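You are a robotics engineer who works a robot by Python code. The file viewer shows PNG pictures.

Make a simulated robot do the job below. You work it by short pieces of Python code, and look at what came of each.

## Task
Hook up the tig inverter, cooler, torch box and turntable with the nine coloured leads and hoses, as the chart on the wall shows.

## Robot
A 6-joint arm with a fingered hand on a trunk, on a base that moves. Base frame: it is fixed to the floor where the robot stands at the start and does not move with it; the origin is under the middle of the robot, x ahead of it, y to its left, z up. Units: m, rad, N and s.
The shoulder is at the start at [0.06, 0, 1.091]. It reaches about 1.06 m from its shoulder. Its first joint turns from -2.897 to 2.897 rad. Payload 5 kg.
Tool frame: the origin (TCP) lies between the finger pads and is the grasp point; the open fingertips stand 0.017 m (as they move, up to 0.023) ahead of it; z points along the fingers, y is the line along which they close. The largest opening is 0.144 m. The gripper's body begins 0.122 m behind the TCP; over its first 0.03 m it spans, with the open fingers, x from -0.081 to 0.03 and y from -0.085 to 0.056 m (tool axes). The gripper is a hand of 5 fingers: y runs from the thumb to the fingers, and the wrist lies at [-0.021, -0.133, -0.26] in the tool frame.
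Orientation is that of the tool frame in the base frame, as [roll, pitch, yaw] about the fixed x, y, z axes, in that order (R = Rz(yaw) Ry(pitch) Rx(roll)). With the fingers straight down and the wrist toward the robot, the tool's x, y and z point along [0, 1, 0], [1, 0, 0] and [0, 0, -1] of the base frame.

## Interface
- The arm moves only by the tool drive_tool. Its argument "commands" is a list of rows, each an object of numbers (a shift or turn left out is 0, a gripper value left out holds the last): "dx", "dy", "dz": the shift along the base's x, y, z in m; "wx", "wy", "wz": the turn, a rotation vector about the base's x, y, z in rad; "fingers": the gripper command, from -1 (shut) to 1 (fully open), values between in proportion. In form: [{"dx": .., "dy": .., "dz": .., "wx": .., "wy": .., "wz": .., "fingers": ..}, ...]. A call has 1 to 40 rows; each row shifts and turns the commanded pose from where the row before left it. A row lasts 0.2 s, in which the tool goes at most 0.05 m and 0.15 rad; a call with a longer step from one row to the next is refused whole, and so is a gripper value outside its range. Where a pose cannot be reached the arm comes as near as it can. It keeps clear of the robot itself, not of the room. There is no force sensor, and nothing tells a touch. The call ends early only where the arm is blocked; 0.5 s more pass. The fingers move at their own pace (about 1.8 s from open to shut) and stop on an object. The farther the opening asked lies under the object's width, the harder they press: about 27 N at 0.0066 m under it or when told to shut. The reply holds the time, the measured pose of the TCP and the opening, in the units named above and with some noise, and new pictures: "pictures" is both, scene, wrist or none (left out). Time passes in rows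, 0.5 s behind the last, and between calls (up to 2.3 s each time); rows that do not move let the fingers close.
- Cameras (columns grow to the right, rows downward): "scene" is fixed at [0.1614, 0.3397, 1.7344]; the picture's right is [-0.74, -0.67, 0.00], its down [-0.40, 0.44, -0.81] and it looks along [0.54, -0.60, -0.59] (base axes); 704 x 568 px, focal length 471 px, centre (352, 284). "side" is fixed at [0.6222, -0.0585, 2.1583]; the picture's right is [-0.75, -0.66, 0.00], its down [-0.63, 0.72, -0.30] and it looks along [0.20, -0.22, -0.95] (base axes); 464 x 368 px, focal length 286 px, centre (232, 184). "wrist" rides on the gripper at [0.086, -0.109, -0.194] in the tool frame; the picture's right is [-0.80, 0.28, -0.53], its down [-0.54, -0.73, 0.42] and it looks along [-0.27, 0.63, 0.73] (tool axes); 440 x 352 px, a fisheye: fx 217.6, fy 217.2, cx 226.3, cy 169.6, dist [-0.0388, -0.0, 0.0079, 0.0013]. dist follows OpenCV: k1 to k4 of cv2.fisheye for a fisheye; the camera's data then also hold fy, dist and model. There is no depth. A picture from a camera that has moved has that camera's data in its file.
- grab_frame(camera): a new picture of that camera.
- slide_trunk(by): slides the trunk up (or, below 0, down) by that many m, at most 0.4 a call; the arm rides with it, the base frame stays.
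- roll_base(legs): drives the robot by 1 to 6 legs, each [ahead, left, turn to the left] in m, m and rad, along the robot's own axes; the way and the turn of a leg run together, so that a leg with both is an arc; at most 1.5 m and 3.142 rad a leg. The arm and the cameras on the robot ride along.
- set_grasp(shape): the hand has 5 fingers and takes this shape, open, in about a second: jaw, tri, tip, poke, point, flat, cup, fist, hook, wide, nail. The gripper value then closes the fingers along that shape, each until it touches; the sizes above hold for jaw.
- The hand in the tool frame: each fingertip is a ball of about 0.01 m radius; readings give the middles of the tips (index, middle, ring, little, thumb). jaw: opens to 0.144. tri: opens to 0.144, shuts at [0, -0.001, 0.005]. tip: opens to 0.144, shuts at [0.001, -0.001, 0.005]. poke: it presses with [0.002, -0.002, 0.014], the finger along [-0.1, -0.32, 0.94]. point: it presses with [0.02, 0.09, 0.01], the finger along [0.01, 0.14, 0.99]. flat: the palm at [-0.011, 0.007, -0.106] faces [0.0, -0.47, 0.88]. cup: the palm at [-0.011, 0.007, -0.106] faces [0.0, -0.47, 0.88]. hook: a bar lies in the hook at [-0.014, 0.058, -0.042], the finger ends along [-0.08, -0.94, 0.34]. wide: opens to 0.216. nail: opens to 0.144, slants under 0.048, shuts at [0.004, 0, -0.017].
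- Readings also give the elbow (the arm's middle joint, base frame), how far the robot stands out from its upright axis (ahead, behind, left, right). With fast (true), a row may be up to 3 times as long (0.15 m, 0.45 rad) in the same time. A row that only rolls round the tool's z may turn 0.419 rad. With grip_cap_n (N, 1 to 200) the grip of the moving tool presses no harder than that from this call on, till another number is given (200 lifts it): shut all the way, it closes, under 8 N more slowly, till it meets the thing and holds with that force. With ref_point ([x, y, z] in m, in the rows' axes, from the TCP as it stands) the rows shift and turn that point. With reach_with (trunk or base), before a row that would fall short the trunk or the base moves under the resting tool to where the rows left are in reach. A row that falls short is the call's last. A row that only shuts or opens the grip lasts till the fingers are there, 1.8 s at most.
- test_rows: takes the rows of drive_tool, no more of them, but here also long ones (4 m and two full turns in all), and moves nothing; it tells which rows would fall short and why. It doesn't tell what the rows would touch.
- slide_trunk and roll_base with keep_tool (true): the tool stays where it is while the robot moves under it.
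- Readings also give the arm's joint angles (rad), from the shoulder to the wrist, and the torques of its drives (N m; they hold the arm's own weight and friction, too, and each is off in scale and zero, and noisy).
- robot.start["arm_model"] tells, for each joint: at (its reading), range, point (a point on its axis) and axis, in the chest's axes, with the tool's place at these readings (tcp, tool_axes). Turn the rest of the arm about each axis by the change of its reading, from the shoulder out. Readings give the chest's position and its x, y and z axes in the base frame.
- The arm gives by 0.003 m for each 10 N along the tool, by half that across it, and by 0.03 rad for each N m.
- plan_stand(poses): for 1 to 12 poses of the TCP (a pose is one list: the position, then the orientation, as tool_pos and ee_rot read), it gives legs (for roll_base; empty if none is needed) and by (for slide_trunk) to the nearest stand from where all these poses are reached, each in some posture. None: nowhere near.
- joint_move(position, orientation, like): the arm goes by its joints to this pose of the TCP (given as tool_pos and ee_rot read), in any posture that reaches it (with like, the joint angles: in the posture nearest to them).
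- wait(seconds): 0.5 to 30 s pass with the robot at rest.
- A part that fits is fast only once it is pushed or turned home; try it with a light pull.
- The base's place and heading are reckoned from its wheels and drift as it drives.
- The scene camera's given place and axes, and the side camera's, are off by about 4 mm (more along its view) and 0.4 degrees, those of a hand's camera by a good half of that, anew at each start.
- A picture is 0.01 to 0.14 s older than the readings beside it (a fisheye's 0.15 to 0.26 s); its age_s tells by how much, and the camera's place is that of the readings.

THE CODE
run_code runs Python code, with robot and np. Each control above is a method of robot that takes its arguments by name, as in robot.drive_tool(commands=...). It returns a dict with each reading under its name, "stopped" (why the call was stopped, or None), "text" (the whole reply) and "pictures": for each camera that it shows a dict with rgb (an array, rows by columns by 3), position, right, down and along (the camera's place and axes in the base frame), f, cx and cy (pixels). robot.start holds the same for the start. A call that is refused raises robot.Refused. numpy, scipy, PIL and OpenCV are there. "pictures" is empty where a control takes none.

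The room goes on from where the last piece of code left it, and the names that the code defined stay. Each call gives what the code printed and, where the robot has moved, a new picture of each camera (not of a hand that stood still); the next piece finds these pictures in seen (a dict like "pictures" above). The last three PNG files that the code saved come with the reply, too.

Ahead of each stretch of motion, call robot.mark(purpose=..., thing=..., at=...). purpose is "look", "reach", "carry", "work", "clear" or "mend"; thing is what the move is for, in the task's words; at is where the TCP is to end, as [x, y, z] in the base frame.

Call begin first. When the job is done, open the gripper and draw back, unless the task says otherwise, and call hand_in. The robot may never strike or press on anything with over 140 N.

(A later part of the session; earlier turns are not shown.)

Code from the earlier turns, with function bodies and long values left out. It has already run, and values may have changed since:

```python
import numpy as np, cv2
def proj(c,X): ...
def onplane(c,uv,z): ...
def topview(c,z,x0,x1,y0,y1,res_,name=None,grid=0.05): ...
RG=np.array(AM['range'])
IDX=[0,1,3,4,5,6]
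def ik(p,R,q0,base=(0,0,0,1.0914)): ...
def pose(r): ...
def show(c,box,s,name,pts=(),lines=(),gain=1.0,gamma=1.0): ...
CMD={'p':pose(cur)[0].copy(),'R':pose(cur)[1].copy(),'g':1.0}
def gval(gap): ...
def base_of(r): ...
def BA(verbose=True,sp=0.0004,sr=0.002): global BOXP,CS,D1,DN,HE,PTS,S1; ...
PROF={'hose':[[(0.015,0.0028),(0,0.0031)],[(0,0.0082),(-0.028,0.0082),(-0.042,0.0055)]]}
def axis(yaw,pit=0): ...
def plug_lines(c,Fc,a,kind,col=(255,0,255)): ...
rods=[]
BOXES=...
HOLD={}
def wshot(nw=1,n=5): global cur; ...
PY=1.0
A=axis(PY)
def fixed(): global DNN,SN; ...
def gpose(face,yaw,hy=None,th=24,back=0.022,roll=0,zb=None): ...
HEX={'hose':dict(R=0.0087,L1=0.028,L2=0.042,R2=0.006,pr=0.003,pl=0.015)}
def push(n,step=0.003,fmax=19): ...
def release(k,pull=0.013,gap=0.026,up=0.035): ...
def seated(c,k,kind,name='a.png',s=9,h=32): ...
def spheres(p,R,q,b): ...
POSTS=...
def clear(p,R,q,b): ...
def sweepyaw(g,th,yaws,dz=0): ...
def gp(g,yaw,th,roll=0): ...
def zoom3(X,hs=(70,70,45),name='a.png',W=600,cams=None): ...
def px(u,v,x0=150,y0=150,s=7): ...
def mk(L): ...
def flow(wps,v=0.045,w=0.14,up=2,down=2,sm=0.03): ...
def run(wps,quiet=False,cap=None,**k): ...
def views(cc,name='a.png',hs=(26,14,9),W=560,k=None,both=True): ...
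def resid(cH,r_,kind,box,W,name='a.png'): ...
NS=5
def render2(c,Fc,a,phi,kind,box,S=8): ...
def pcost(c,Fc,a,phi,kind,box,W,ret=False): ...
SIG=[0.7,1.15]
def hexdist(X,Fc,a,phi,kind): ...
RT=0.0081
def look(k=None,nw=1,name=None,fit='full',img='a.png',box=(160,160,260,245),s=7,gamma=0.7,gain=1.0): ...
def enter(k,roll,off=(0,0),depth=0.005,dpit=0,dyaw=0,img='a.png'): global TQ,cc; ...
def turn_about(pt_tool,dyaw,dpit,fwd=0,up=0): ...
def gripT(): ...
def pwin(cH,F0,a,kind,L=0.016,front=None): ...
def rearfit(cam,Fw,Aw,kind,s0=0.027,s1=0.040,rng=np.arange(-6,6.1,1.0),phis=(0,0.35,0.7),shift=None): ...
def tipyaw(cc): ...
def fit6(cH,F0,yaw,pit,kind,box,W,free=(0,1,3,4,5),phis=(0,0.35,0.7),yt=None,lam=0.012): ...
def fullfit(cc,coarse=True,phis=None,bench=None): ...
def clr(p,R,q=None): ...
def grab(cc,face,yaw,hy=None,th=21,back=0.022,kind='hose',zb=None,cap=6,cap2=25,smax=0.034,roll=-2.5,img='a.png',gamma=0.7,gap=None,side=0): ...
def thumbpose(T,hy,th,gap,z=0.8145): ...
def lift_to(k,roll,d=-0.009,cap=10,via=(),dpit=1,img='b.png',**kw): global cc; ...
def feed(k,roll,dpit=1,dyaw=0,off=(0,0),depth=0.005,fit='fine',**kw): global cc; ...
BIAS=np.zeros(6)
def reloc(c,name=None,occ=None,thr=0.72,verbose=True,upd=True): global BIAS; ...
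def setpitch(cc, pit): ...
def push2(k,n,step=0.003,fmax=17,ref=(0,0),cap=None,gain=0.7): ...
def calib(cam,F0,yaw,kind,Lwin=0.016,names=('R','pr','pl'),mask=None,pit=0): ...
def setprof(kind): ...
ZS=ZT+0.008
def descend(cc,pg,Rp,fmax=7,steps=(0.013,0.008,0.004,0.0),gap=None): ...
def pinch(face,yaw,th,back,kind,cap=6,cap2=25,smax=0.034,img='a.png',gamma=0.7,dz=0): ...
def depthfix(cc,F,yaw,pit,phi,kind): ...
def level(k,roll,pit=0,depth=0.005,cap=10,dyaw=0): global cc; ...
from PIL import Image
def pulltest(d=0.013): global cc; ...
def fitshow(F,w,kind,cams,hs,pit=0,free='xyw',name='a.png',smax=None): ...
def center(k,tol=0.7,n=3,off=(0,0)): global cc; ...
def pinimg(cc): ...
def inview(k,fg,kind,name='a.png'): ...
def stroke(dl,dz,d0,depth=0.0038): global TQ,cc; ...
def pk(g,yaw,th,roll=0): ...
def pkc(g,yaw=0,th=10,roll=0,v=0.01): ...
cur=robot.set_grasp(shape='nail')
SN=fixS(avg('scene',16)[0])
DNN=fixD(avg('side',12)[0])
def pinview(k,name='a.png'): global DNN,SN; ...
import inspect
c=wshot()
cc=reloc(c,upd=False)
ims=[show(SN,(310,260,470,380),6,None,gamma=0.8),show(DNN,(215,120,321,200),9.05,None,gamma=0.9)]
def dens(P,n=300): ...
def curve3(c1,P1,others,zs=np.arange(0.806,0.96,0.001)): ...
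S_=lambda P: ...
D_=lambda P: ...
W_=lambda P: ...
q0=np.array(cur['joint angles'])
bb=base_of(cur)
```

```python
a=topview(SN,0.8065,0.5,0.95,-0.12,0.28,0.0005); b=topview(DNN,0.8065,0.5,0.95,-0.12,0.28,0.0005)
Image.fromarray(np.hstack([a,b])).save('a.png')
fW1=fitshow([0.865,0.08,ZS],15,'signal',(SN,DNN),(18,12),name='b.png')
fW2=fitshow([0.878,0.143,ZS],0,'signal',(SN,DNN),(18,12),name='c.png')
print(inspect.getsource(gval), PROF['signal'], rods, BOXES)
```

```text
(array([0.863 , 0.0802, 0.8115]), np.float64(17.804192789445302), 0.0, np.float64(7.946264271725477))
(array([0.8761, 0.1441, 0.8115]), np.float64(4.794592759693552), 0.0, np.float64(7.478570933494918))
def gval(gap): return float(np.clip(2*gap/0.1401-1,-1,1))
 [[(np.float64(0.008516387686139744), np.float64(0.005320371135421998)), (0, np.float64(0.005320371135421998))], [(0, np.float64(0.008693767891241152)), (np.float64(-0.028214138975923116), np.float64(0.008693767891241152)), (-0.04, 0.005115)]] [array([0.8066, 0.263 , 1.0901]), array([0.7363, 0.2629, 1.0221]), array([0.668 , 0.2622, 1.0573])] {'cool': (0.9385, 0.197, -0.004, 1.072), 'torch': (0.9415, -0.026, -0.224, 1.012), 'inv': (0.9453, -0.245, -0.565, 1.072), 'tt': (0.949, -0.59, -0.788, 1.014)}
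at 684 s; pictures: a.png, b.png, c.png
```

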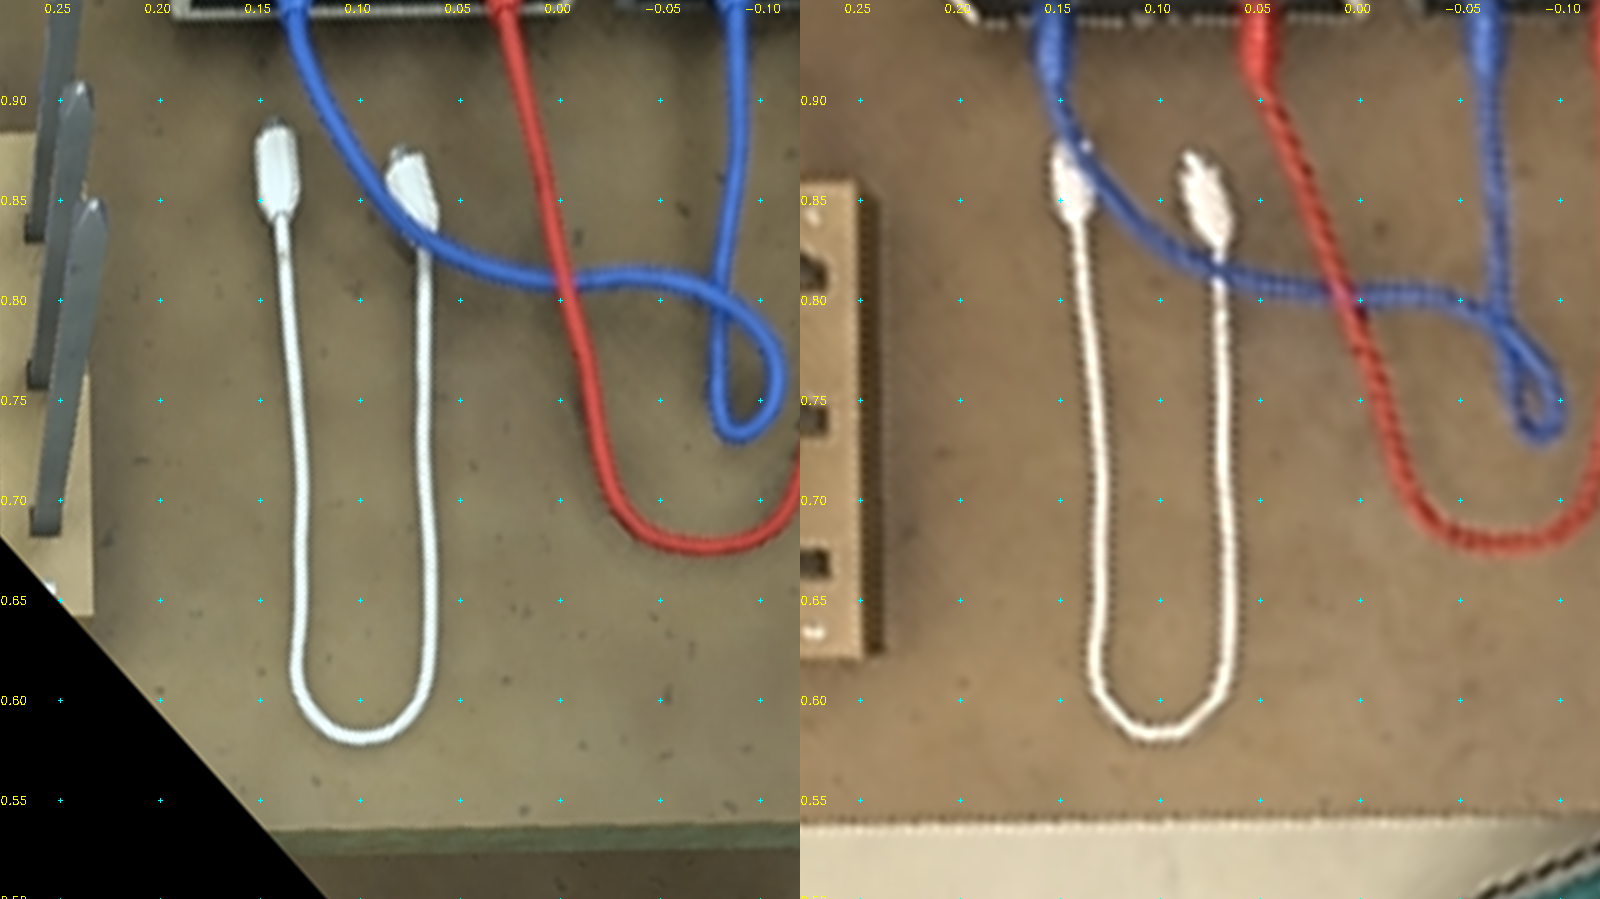

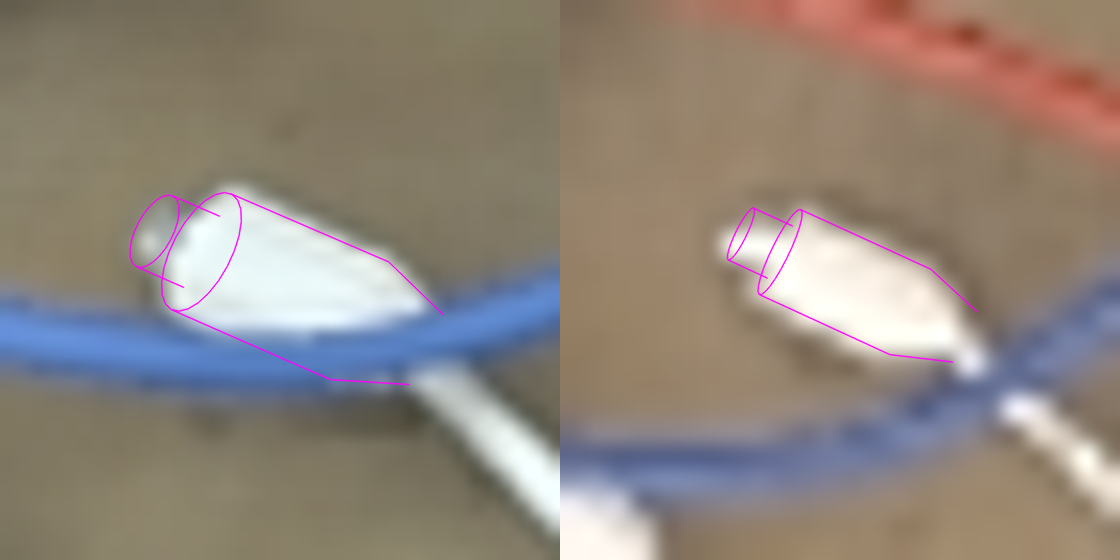

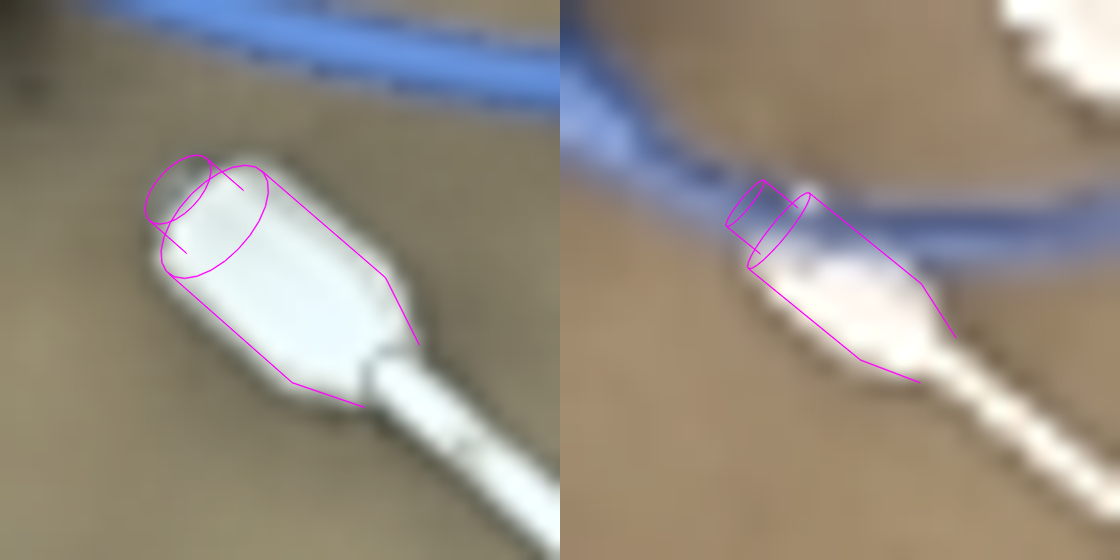

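```python
def nk(g,yaw,th,roll=0,gap=None,v=0.045):
    p,R=gp(g,yaw,th,roll); return (p,R,gap,v)
for yaw,th,roll in ((0,0,0),(0,0,5),(15,0,0),(15,0,5),(30,0,0),(30,0,5),(15,-5,3)):
    print(yaw,th,roll,[ (np.round(x[0][IDX][[1,2]],2).tolist(),round(x[1],4),x[2],x[3]) for x in [clr(*gp(g,yaw,th,roll)) for g in ([0.618,0.098,0.813],[0.505,0.02,0.81])]])
for yaw in (0,10,20,30):
    print(yaw,[ (round(x[1],4),x[2],x[3]) for x in [clr(*gp(g,yaw,21,-2.5)) for g in ([0.75,0.062,0.813],[0.755,0.115,0.813])]])
```

```text
0 0 0 [([0.56, 1.53], np.float64(0.0), 'w1-file', 23), ([0.25, 2.01], np.float64(0.0), 'cam-file', 119)]
0 0 5 [([0.51, 1.6], np.float64(0.0), 'w1-file', 34), ([0.19, 2.06], np.float64(0.0), 'cam-file', 134)]
15 0 0 [([0.49, 1.65], np.float64(0.0), 'cam-file', 2), ([0.19, 2.1], np.float64(0.0), 'cam-file', 125)]
15 0 5 [([0.44, 1.69], np.float64(0.0), 'cam-file', 18), ([0.13, 2.14], np.float64(0.0), 'cam-file', 134)]
30 0 0 [([0.41, 1.78], np.float64(0.0), 'cam-file', 10), ([0.11, 2.19], np.float64(0.0), 'cam-file', 148)]
30 0 5 [([0.37, 1.8], np.float64(0.0), 'cam-file', 14), ([0.06, 2.22], np.float64(0.0), 'cam-file', 150)]
15 -5 3 [([0.5, 1.61], np.float64(0.0), 'cam-file', 13), ([0.19, 2.07], np.float64(0.0), 'cam-file', 117)]
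0 [(np.float64(0.0), 'w1-file', 7), (np.float64(0.0), 'w1-file', -34)]
10 [(np.float64(0.0), 'w1-file', 37), (np.float64(0.0), 'w1-file', -4)]
20 [(np.float64(0.0), 'cam-file', 52), (np.float64(0.0), 'cam-file', 0)]
30 [(np.float64(0.0), 'cam-file', 63), (np.float64(0.0), 'cam-file', 17)]
at 684 s; pictures: none, as the robot has not moved
```

```python
print(BIAS)
g=[0.618,0.094,0.819]
robot.mark(purpose='reach',thing='white lead, its loop',at=gp(g,0,0,8)[0].tolist())
path=[(CMD['p']+[-0.025,0.005,0.045],None,None,0.035),nk([0.79,-0.52,0.965],0,12,15,0.02),nk([0.68,-0.22,0.95],0,3,8,0.003),nk([0.62,0.06,0.885],0,0,8),nk([0.618,0.094,0.85],0,0,8,v=0.03),nk(g,0,0,8,v=0.018)]
run(path)
c=wshot(); cc=reloc(c); T=cc['tp']+c['tips'][[0,4]]@cc['tR'].T; print(T.round(4),c['tips'][[0,4]],c['gap'])
fixed(); zoom3([0.61,0.095,0.81],hs=(60,45,30))
```

```text
[0.0006 0.0008 0.0002 0.     0.     0.    ]
rows 24 ikerr 0.0000 jump 0.22 marg 0.64 qend [-0.85  0.46  1.64 -0.86  1.74  2.  ] clear {}
t689.9 tcp [0.6168 0.0988 0.8026] err mm [1.8 2.4 0.6] rot [-0.1 -0.1 -0.3] gap 0.0038 q [-0.85  0.47  1.63 -0.86  1.75  2.  ]
reloc [0.6 0.8 0.2 0.  0.  0. ] 
[[0.6212 0.0854 0.8174]
 [0.6208 0.1089 0.8224]] [[ 0.0044  0.0124 -0.0165]
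 [ 0.0039 -0.0116 -0.0182]] 0.0038
at 690 s; pictures: scene, wrist, side, a.png
```

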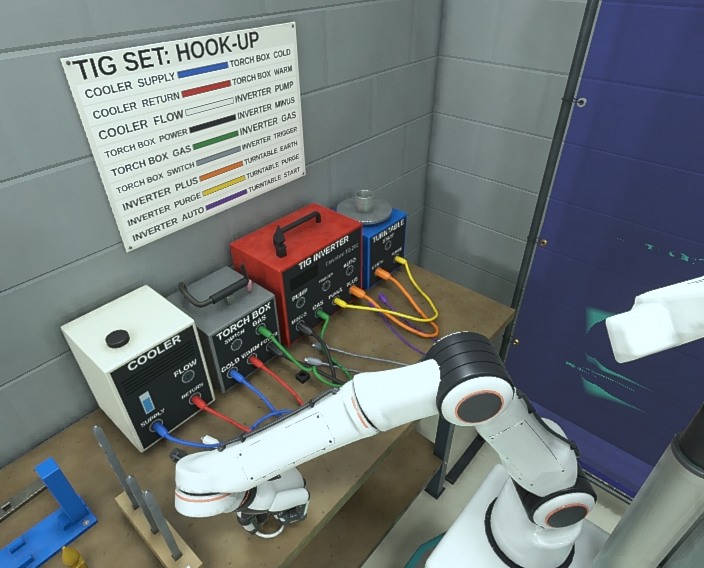

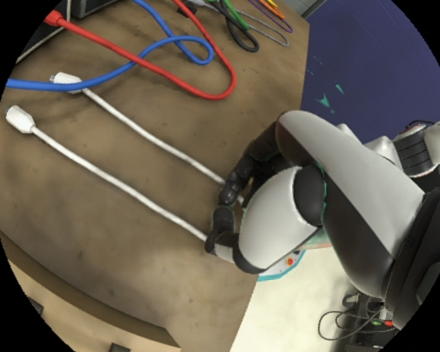

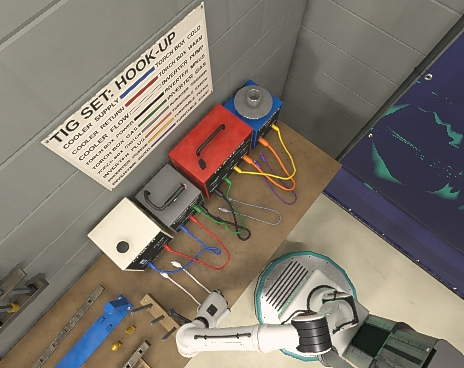

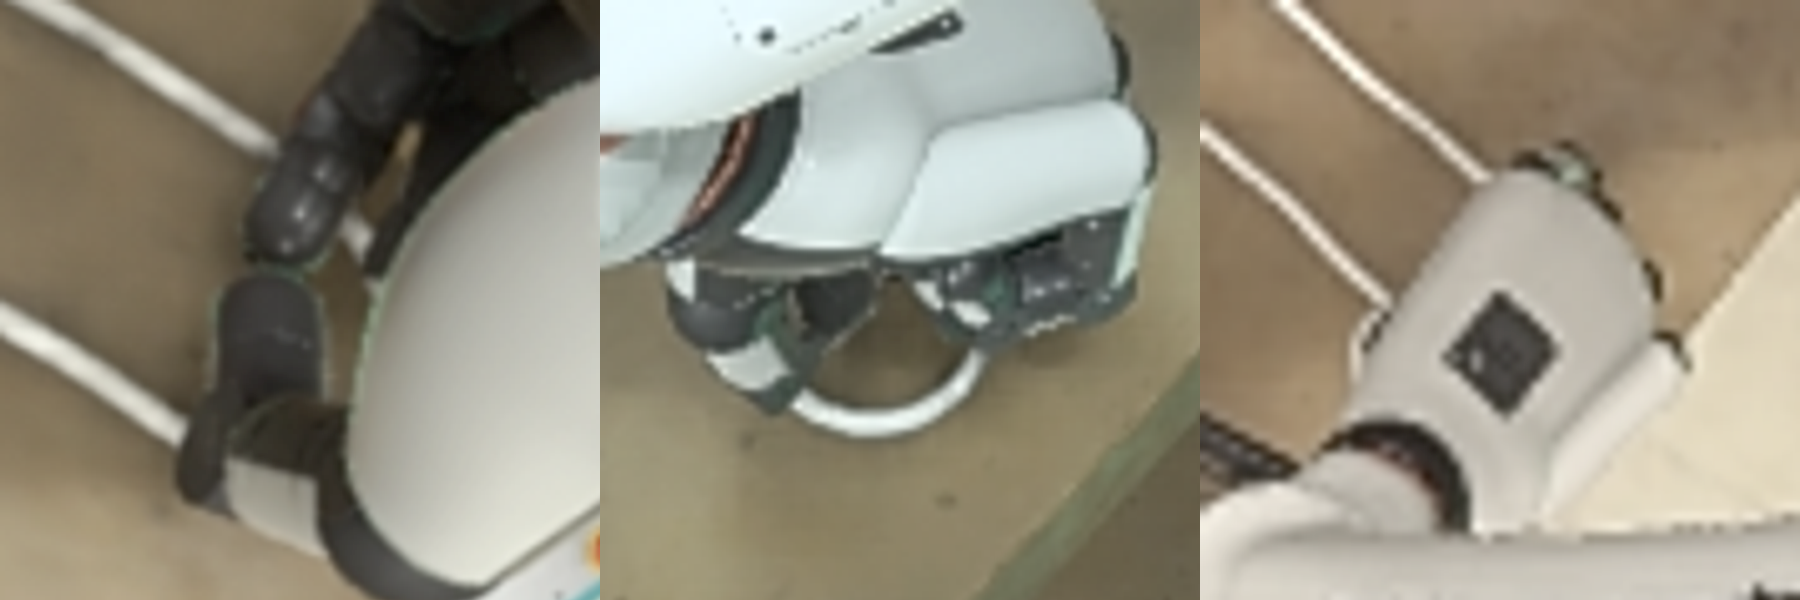

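```python
robot.mark(purpose='work',thing='white lead, drawn out from under the blue hose',at=gp([0.503,-0.012,0.811],25,0,2)[0].tolist())
t0=c['tq']
path=[nk([0.612,0.093,0.8143],0,0,8,v=0.005),nk([0.58,0.07,0.8136],8,0,5,v=0.016),nk([0.528,0.018,0.8131],20,0,2,v=0.018),nk([0.503,-0.012,0.811],25,0,2,v=0.016)]
run(path,up=0.5,down=1,sm=0.004)
c=wshot(); cc=reloc(c); T=cc['tp']+c['tips'][[0,4]]@cc['tR'].T; print(T.round(4))
fixed(); b=topview(DNN,0.8065,0.45,0.95,-0.15,0.28,0.0005,'a.png'); show(c,(0,0,440,352),3,'b.png',gamma=0.8);
```

```text
rows 12 ikerr 0.0000 jump 0.07 marg 0.30 qend [-1.    0.04  2.26 -0.96  1.48  1.99] clear {}
t693.2 tcp [ 0.5017 -0.009   0.7931] err mm [ 1.7  3.7 -0.7] rot [ 0.   0.1 -0.1] gap 0.0032 q [-1.    0.05  2.25 -0.96  1.48  2.  ]
reloc [0.6 0.8 0.2 0.  0.  0. ] 
[[ 0.5114 -0.0176  0.8095]
 [ 0.5013  0.0033  0.813 ]]
at 694 s; pictures: scene, wrist, side, a.png, b.png
```

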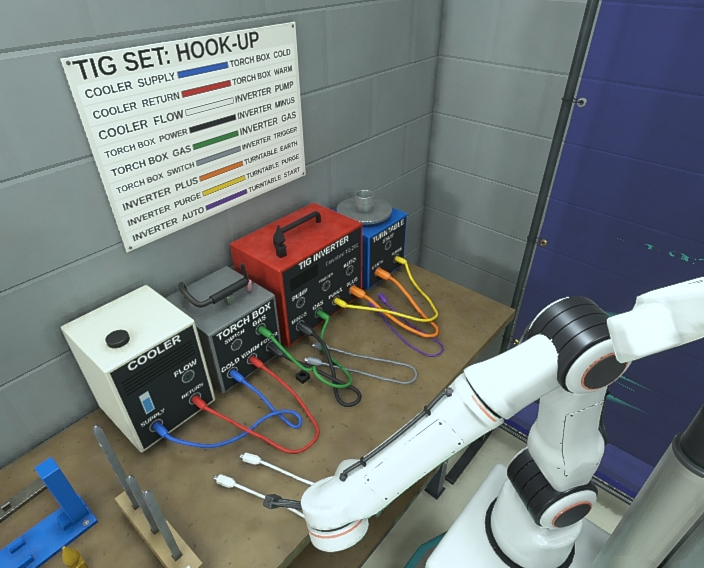

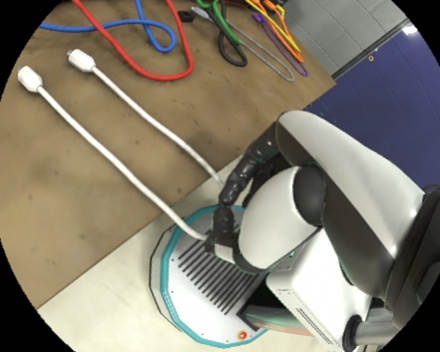

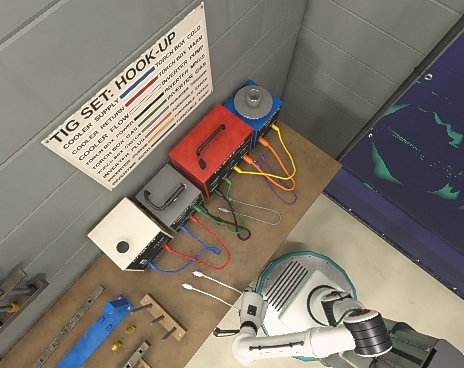

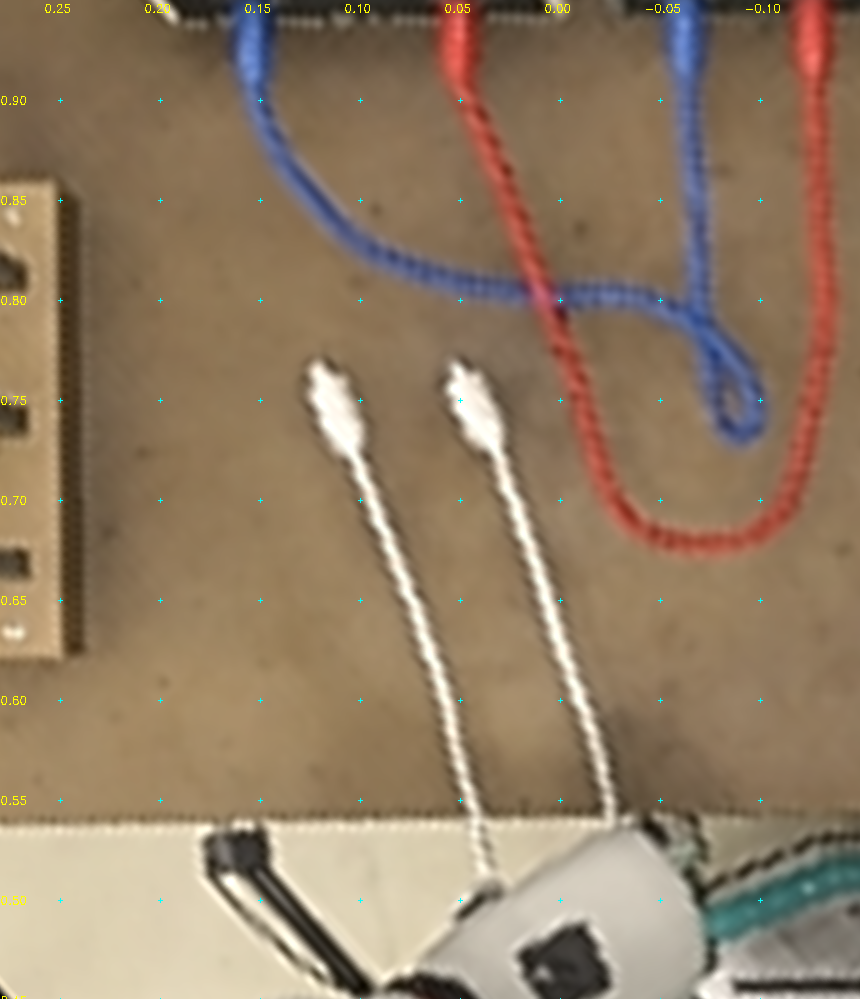

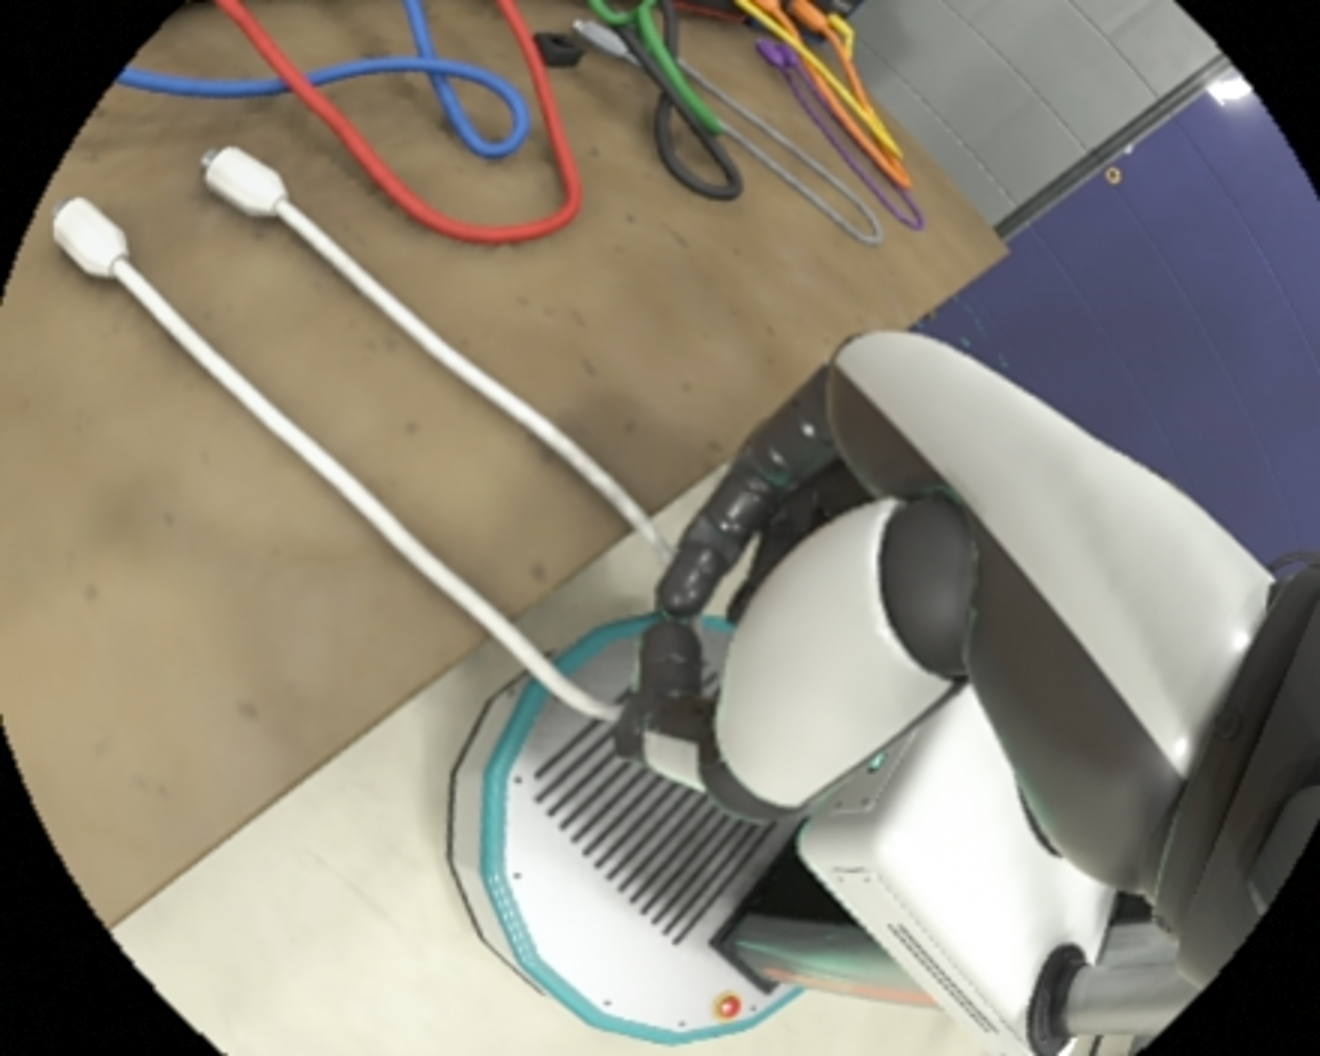

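```python
f=fitshow([0.762,0.048,ZS],22,'signal',(cc,SN,DNN),(20,18,12),name='c.png'); F1,w1=f[0],f[1]
TH=21; BK=0.019
pg,Rp=gpose(F1,w1,None,TH,BK,-2.5,0.8112); pg=pg-0.002*axis(w1+90)
robot.mark(purpose='reach',thing='white plug',at=pg.tolist())
path=[nk([0.507,-0.009,0.832],25,0,2,v=0.02),nk([0.56,0.0,0.875],25,5,1,0.015),(pg+[-0.03,-0.008,0.055],Rp,0.034,0.045),(pg+[0,0,0.022],Rp,0.034,0.025)]
run(path,up=1,down=1.5,sm=0.015)
c=wshot(); cc=reloc(c); 
f=fitshow(F1,w1,'signal',(cc,),(35,),name='a.png'); print(c['gap'])
```

```text
(array([0.7604, 0.0487, 0.8115]), np.float64(25.437308379260696), 0.0, np.float64(7.835224884544554))
rows 10 ikerr 0.0000 jump 0.08 marg 0.32 qend [-0.77  0.36  1.88 -1.26  1.24  2.22] clear {}
t696.2 tcp [0.7486 0.0425 0.817 ] err mm [1.2 2.9 0.9] rot [-0.   0.2 -0.4] gap 0.0315 q [-0.77  0.36  1.87 -1.26  1.25  2.21]
reloc [ 0.5 -0.   0.3  0.5 -0.3 -0.3] FLOW:0.98(-0.1,0.0) SWITCH:0.97(-0.0,-0.0) PUMP:0.91(-0.0,-0.0) TRIGGER:0.90(0.1,-0.1) AUTO:0.89(0.0,-0.0) START:0.87(-0.1,0.2)
(array([0.76  , 0.0481, 0.8115]), np.float64(25.51235455615818), 0.0, np.float64(5.557007314080203))
0.0315
at 697 s; pictures: scene, wrist, side, c.png, a.png
```

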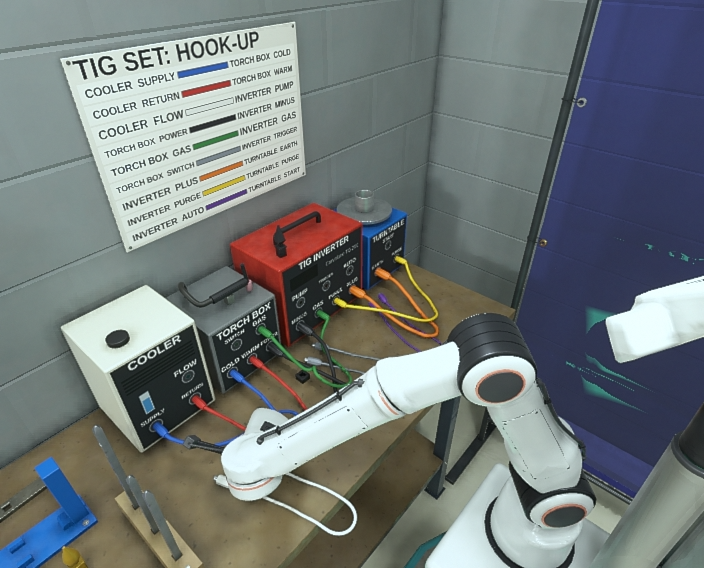

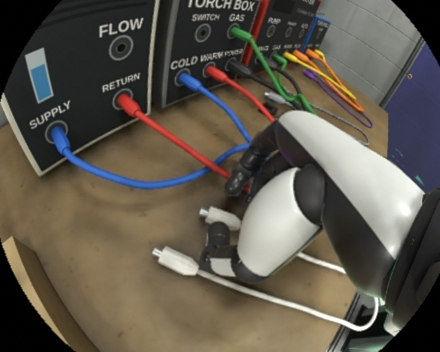

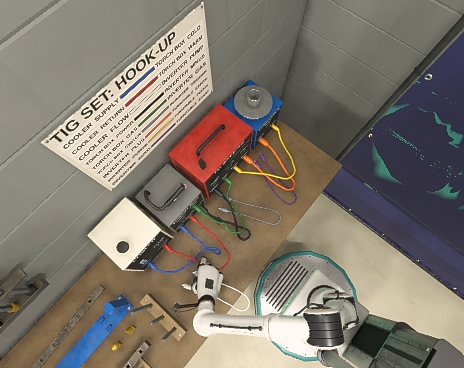

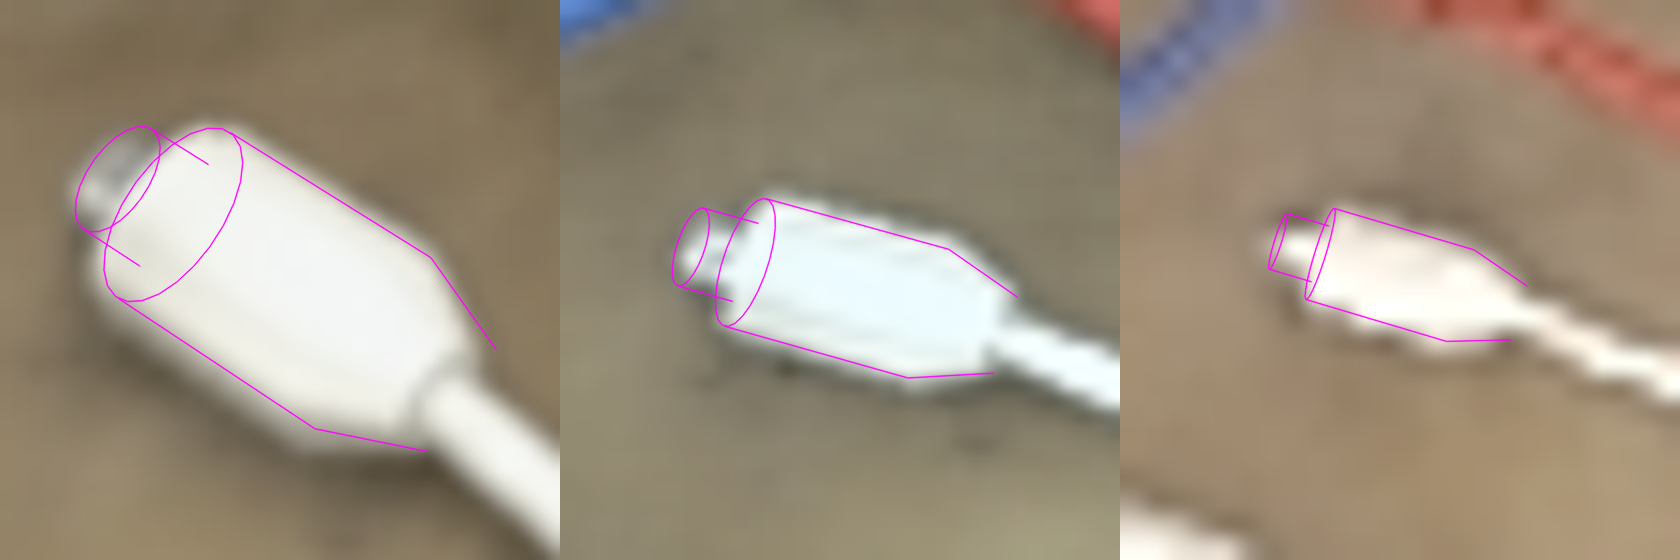

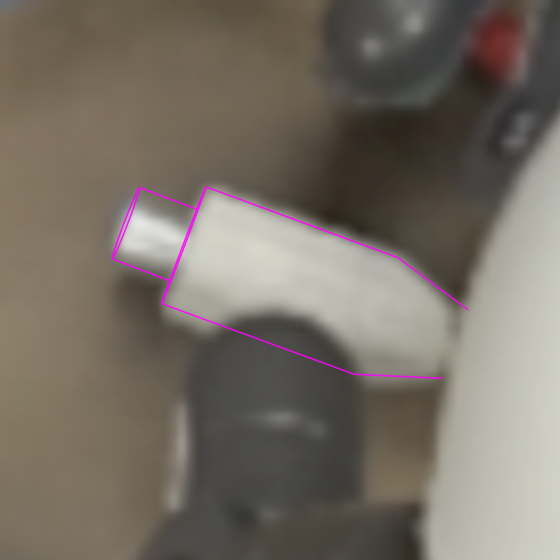

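```python
ims=[]
for X in (F1-axis(w1)*0.015,np.array([0.745,0.11,0.812]),PTS['FLOW']):
    u=proj(cc,X); ims.append(show(c,(u[0]-30,u[1]-30,u[0]+30,u[1]+30),10,None,gamma=1.6 if X[2]<0.9 else 0.7)[:600,:600])
Image.fromarray(np.hstack(ims)).save('a.png')
```

```text
at 697 s; pictures: a.png
```

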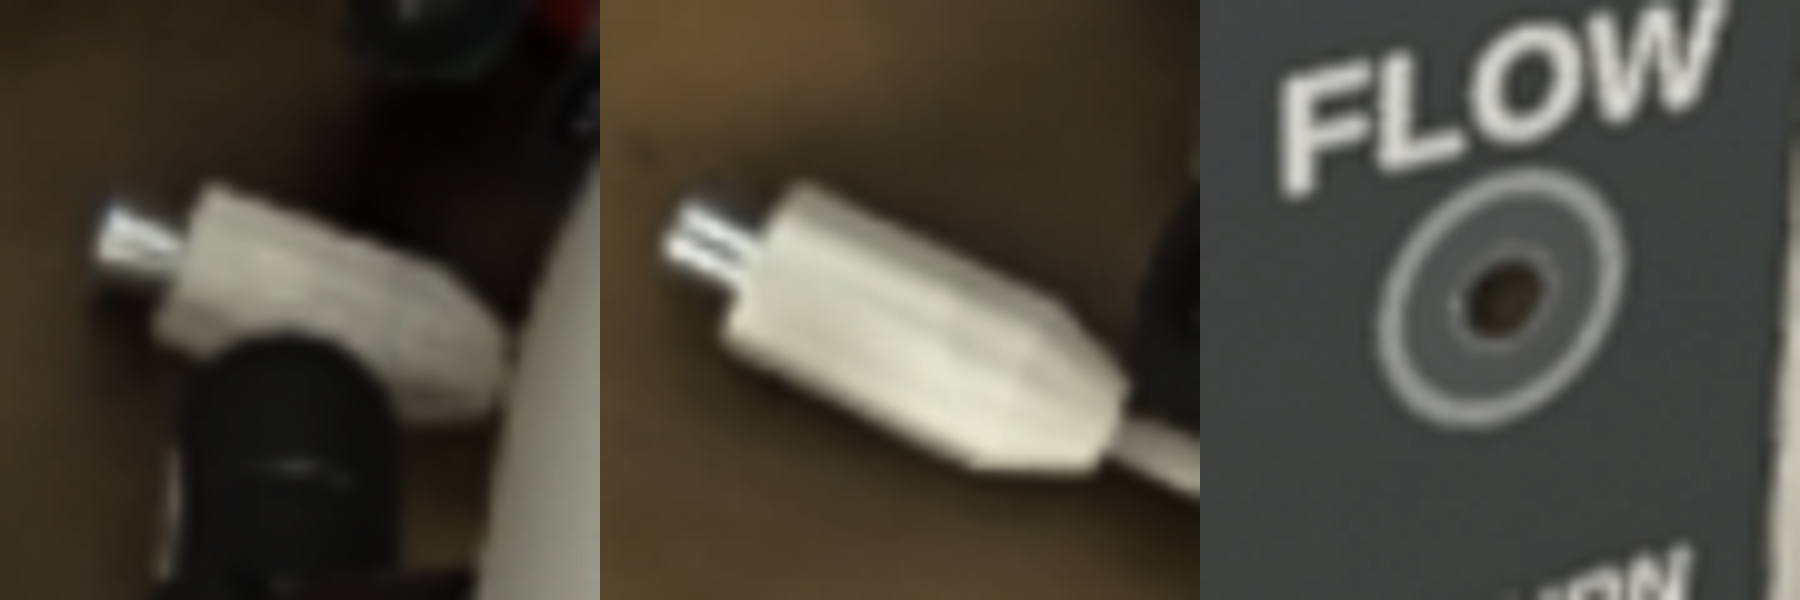

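```python
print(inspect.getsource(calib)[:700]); print(RT,SIG,NS)
f2=fitshow([0.762,0.118,ZS],22,'signal',(cc,),(35,),name='a.png')
```

```text
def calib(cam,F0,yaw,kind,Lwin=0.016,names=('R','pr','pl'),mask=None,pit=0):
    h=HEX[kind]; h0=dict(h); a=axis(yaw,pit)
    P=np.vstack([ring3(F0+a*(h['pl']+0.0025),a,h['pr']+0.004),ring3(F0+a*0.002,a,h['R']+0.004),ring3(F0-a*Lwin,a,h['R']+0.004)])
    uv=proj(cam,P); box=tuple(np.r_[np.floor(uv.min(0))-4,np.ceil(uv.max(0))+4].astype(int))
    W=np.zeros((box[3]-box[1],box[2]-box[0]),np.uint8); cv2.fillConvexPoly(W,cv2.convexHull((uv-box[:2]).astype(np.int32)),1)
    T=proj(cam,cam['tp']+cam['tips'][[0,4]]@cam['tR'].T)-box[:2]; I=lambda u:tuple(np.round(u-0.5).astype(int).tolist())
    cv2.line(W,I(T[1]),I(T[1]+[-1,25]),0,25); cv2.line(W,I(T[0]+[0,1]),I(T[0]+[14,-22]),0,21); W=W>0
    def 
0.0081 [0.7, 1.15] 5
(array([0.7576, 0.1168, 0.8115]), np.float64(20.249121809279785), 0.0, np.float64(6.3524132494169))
at 697 s; pictures: a.png
```

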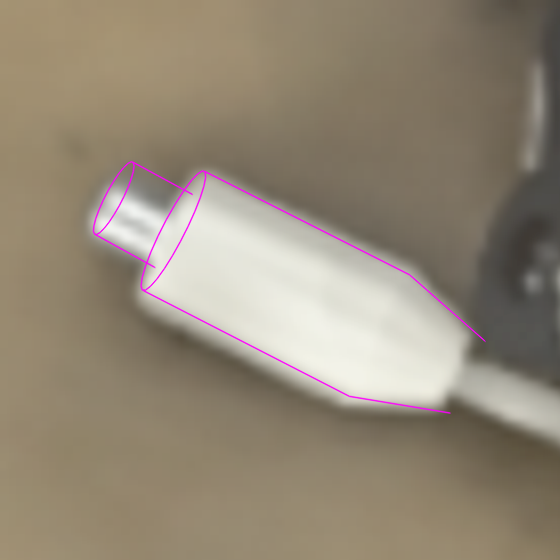

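```python
H0=dict(HEX['signal']); ims=[]
for F,w,Lw,names in ((f2[0],f2[1],0.032,('R','pr','pl','L1')),(F1,w1,0.02,('R','pr','pl'))):
    HEX['signal']=dict(H0); HEX['signal']['R']=0.0098; HEX['signal']['pr']=0.0048
    F=np.array(F); F[2]=0.8122
    Fc,wc=calib(cc,F,w,'signal',Lw,names); setprof('signal')
    u=proj(cc,Fc-axis(wc)*0.015); ims.append(show(cc,(u[0]-30,u[1]-30,u[0]+30,u[1]+30),10,None,lines=plug_lines(cc,Fc,axis(wc),'signal'),gamma=0.9)[:600,:600])
Image.fromarray(np.hstack(ims)).save('a.png')
```

```text
calib 1.91 [0.757  0.1174 0.8122] 21.3 51 {'R': np.float64(9.4), 'L1': np.float64(27.5), 'L2': 40.0, 'R2': 5.5, 'pr': np.float64(3.8), 'pl': np.float64(9.8)}
calib 2.52 [0.7593 0.0492 0.8122] 27.5 48 {'R': np.float64(9.7), 'L1': np.float64(28.2), 'L2': 40.0, 'R2': 5.5, 'pr': np.float64(5.1), 'pl': np.float64(9.0)}
at 697 s; pictures: a.png
```

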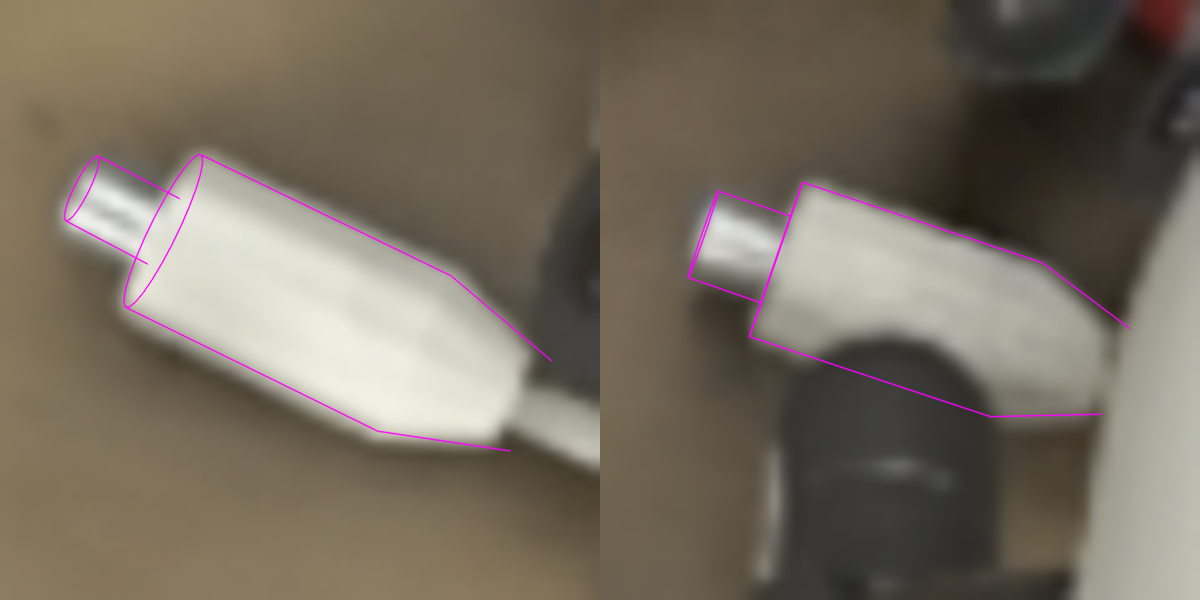

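```python
HEX['signal']=dict(R=0.0096,L1=0.0275,L2=0.0375,R2=0.0058,pr=0.0049,pl=0.0093); setprof('signal'); ZS=0.812
F1=np.array([0.7595,0.0489,ZS]); w1=26
pg,Rp=gpose(F1,w1,None,TH,BK,-2.5,0.8112); pg=pg-0.002*axis(w1+90)
descend(cc,pg,Rp,steps=(0.008,0.003,0.0))
tp,tR=pose(cur); T=tp+BIAS[:3]/0.85+np.array(cur['fingertips'])[[0,4]]@tR.T; print(T.round(4),(T.mean(0)-F1)@axis(w1),(T.mean(0)-F1)@axis(w1+90))
```

```text
[0.6 0.2 0.5] [0.8191 0.8182]
[1.5 0.5 1.1] [0.8142 0.8134]
[1.1 0.9 4.3] [0.8133 0.8116]
[[0.7552 0.0155 0.8136]
 [0.7287 0.0658 0.8119]] -0.019379599308477432 0.0003233013874012331
at 699 s; pictures: scene, wrist, side
```

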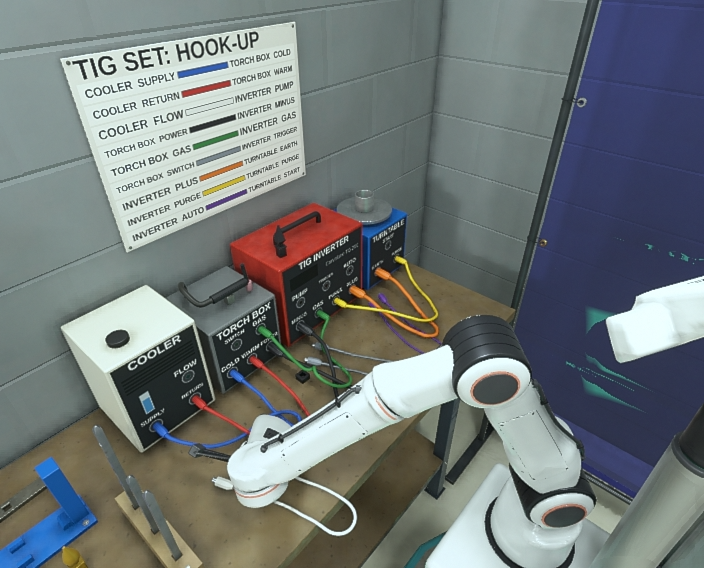

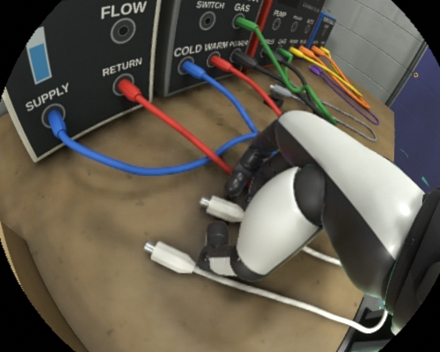

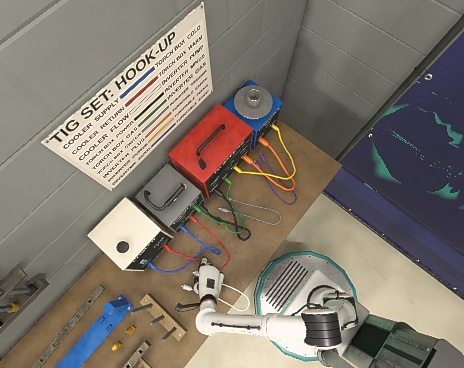

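```python
cc=pinch(F1,w1,TH,BK,'signal',cap=6,cap2=22,smax=0.03,gamma=1.0)
```

```text
gap 0.0124 0.0112 tips z [0.8116 0.8127]
bench: dz bias 1.8 dyaw -2.5
bench: dz bias 1.7 dyaw -2.5
fit 2.38 F [14.6  1.5 16.6] yaw 1.2 (tips 3.7) pit -0.1 phi 44 contact [7.6 7.7] back 17.7 sink 0.2
at 702 s; pictures: scene, wrist, side, a.png
```

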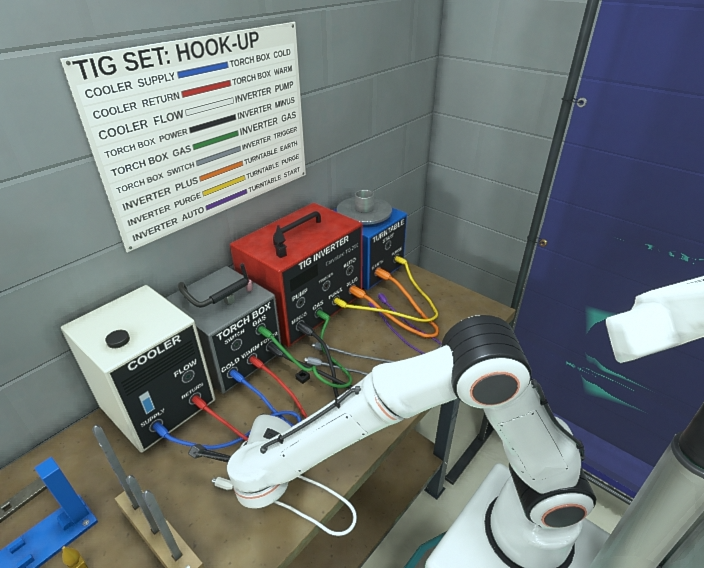

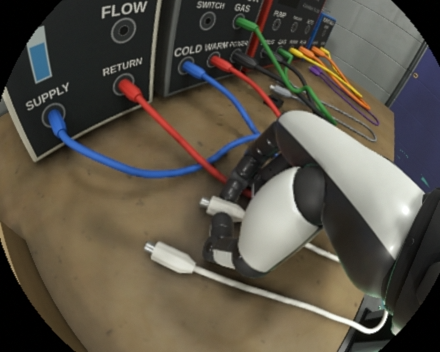

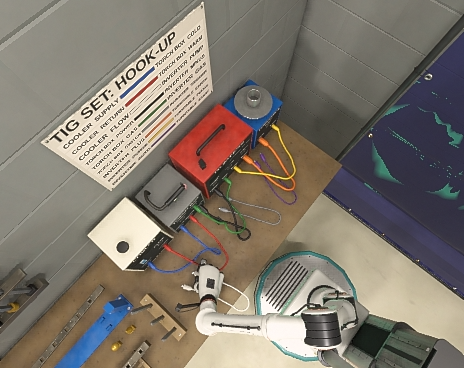

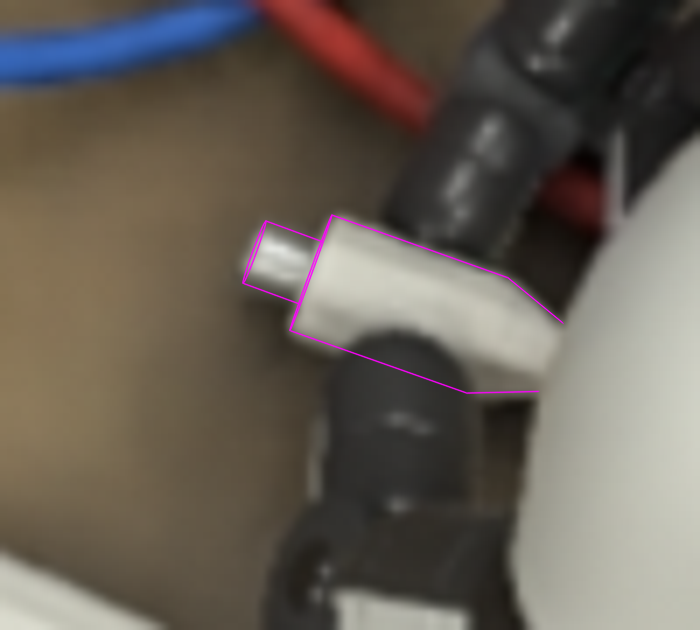

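```python
HOLD.update(zb=0.0015,dyaw=-2); k='PUMP'; ROLL=20
HB=dict(HOLD); PI0=pinimg(cc)
via=[nk([0.748,0.036,0.87],22,21,0,-1,0.03),nk([0.765,-0.03,0.975],10,21,5,-1),nk([0.80,-0.2,0.985],-5,21,12,-1),nk([0.855,-0.29,0.95],-3,21,16,-1,0.04)]
lift_to(k,ROLL,d=-0.009,cap=14,via=via,dpit=0,zo=0.002,thing='white plug to PUMP',fit='full',gamma=1.0)
print(PI0,pinimg(cc)); fixed(); views(cc,k=k)
```

```text
rings 0 corr [0.4 0.1 0.4] gap 0.0104 fit 3.82 F [15.2  1.5 16.5] yaw -0.4 (tips 2.6) pit 5.4 phi 39 contact [8.7 8.7] back 17.9 sink 2.0
PUMP tip depth -8.3 left 2.6 up -1.1 mm | yaw -3.6 pit 4.6 | face gap 17.1
(array([201.3592, 201.0211]), array([209.4154, 203.9771])) (array([200.9666, 200.2684]), array([208.7998, 203.7969]))
at 707 s; pictures: scene, wrist, side, b.png, a.png
```

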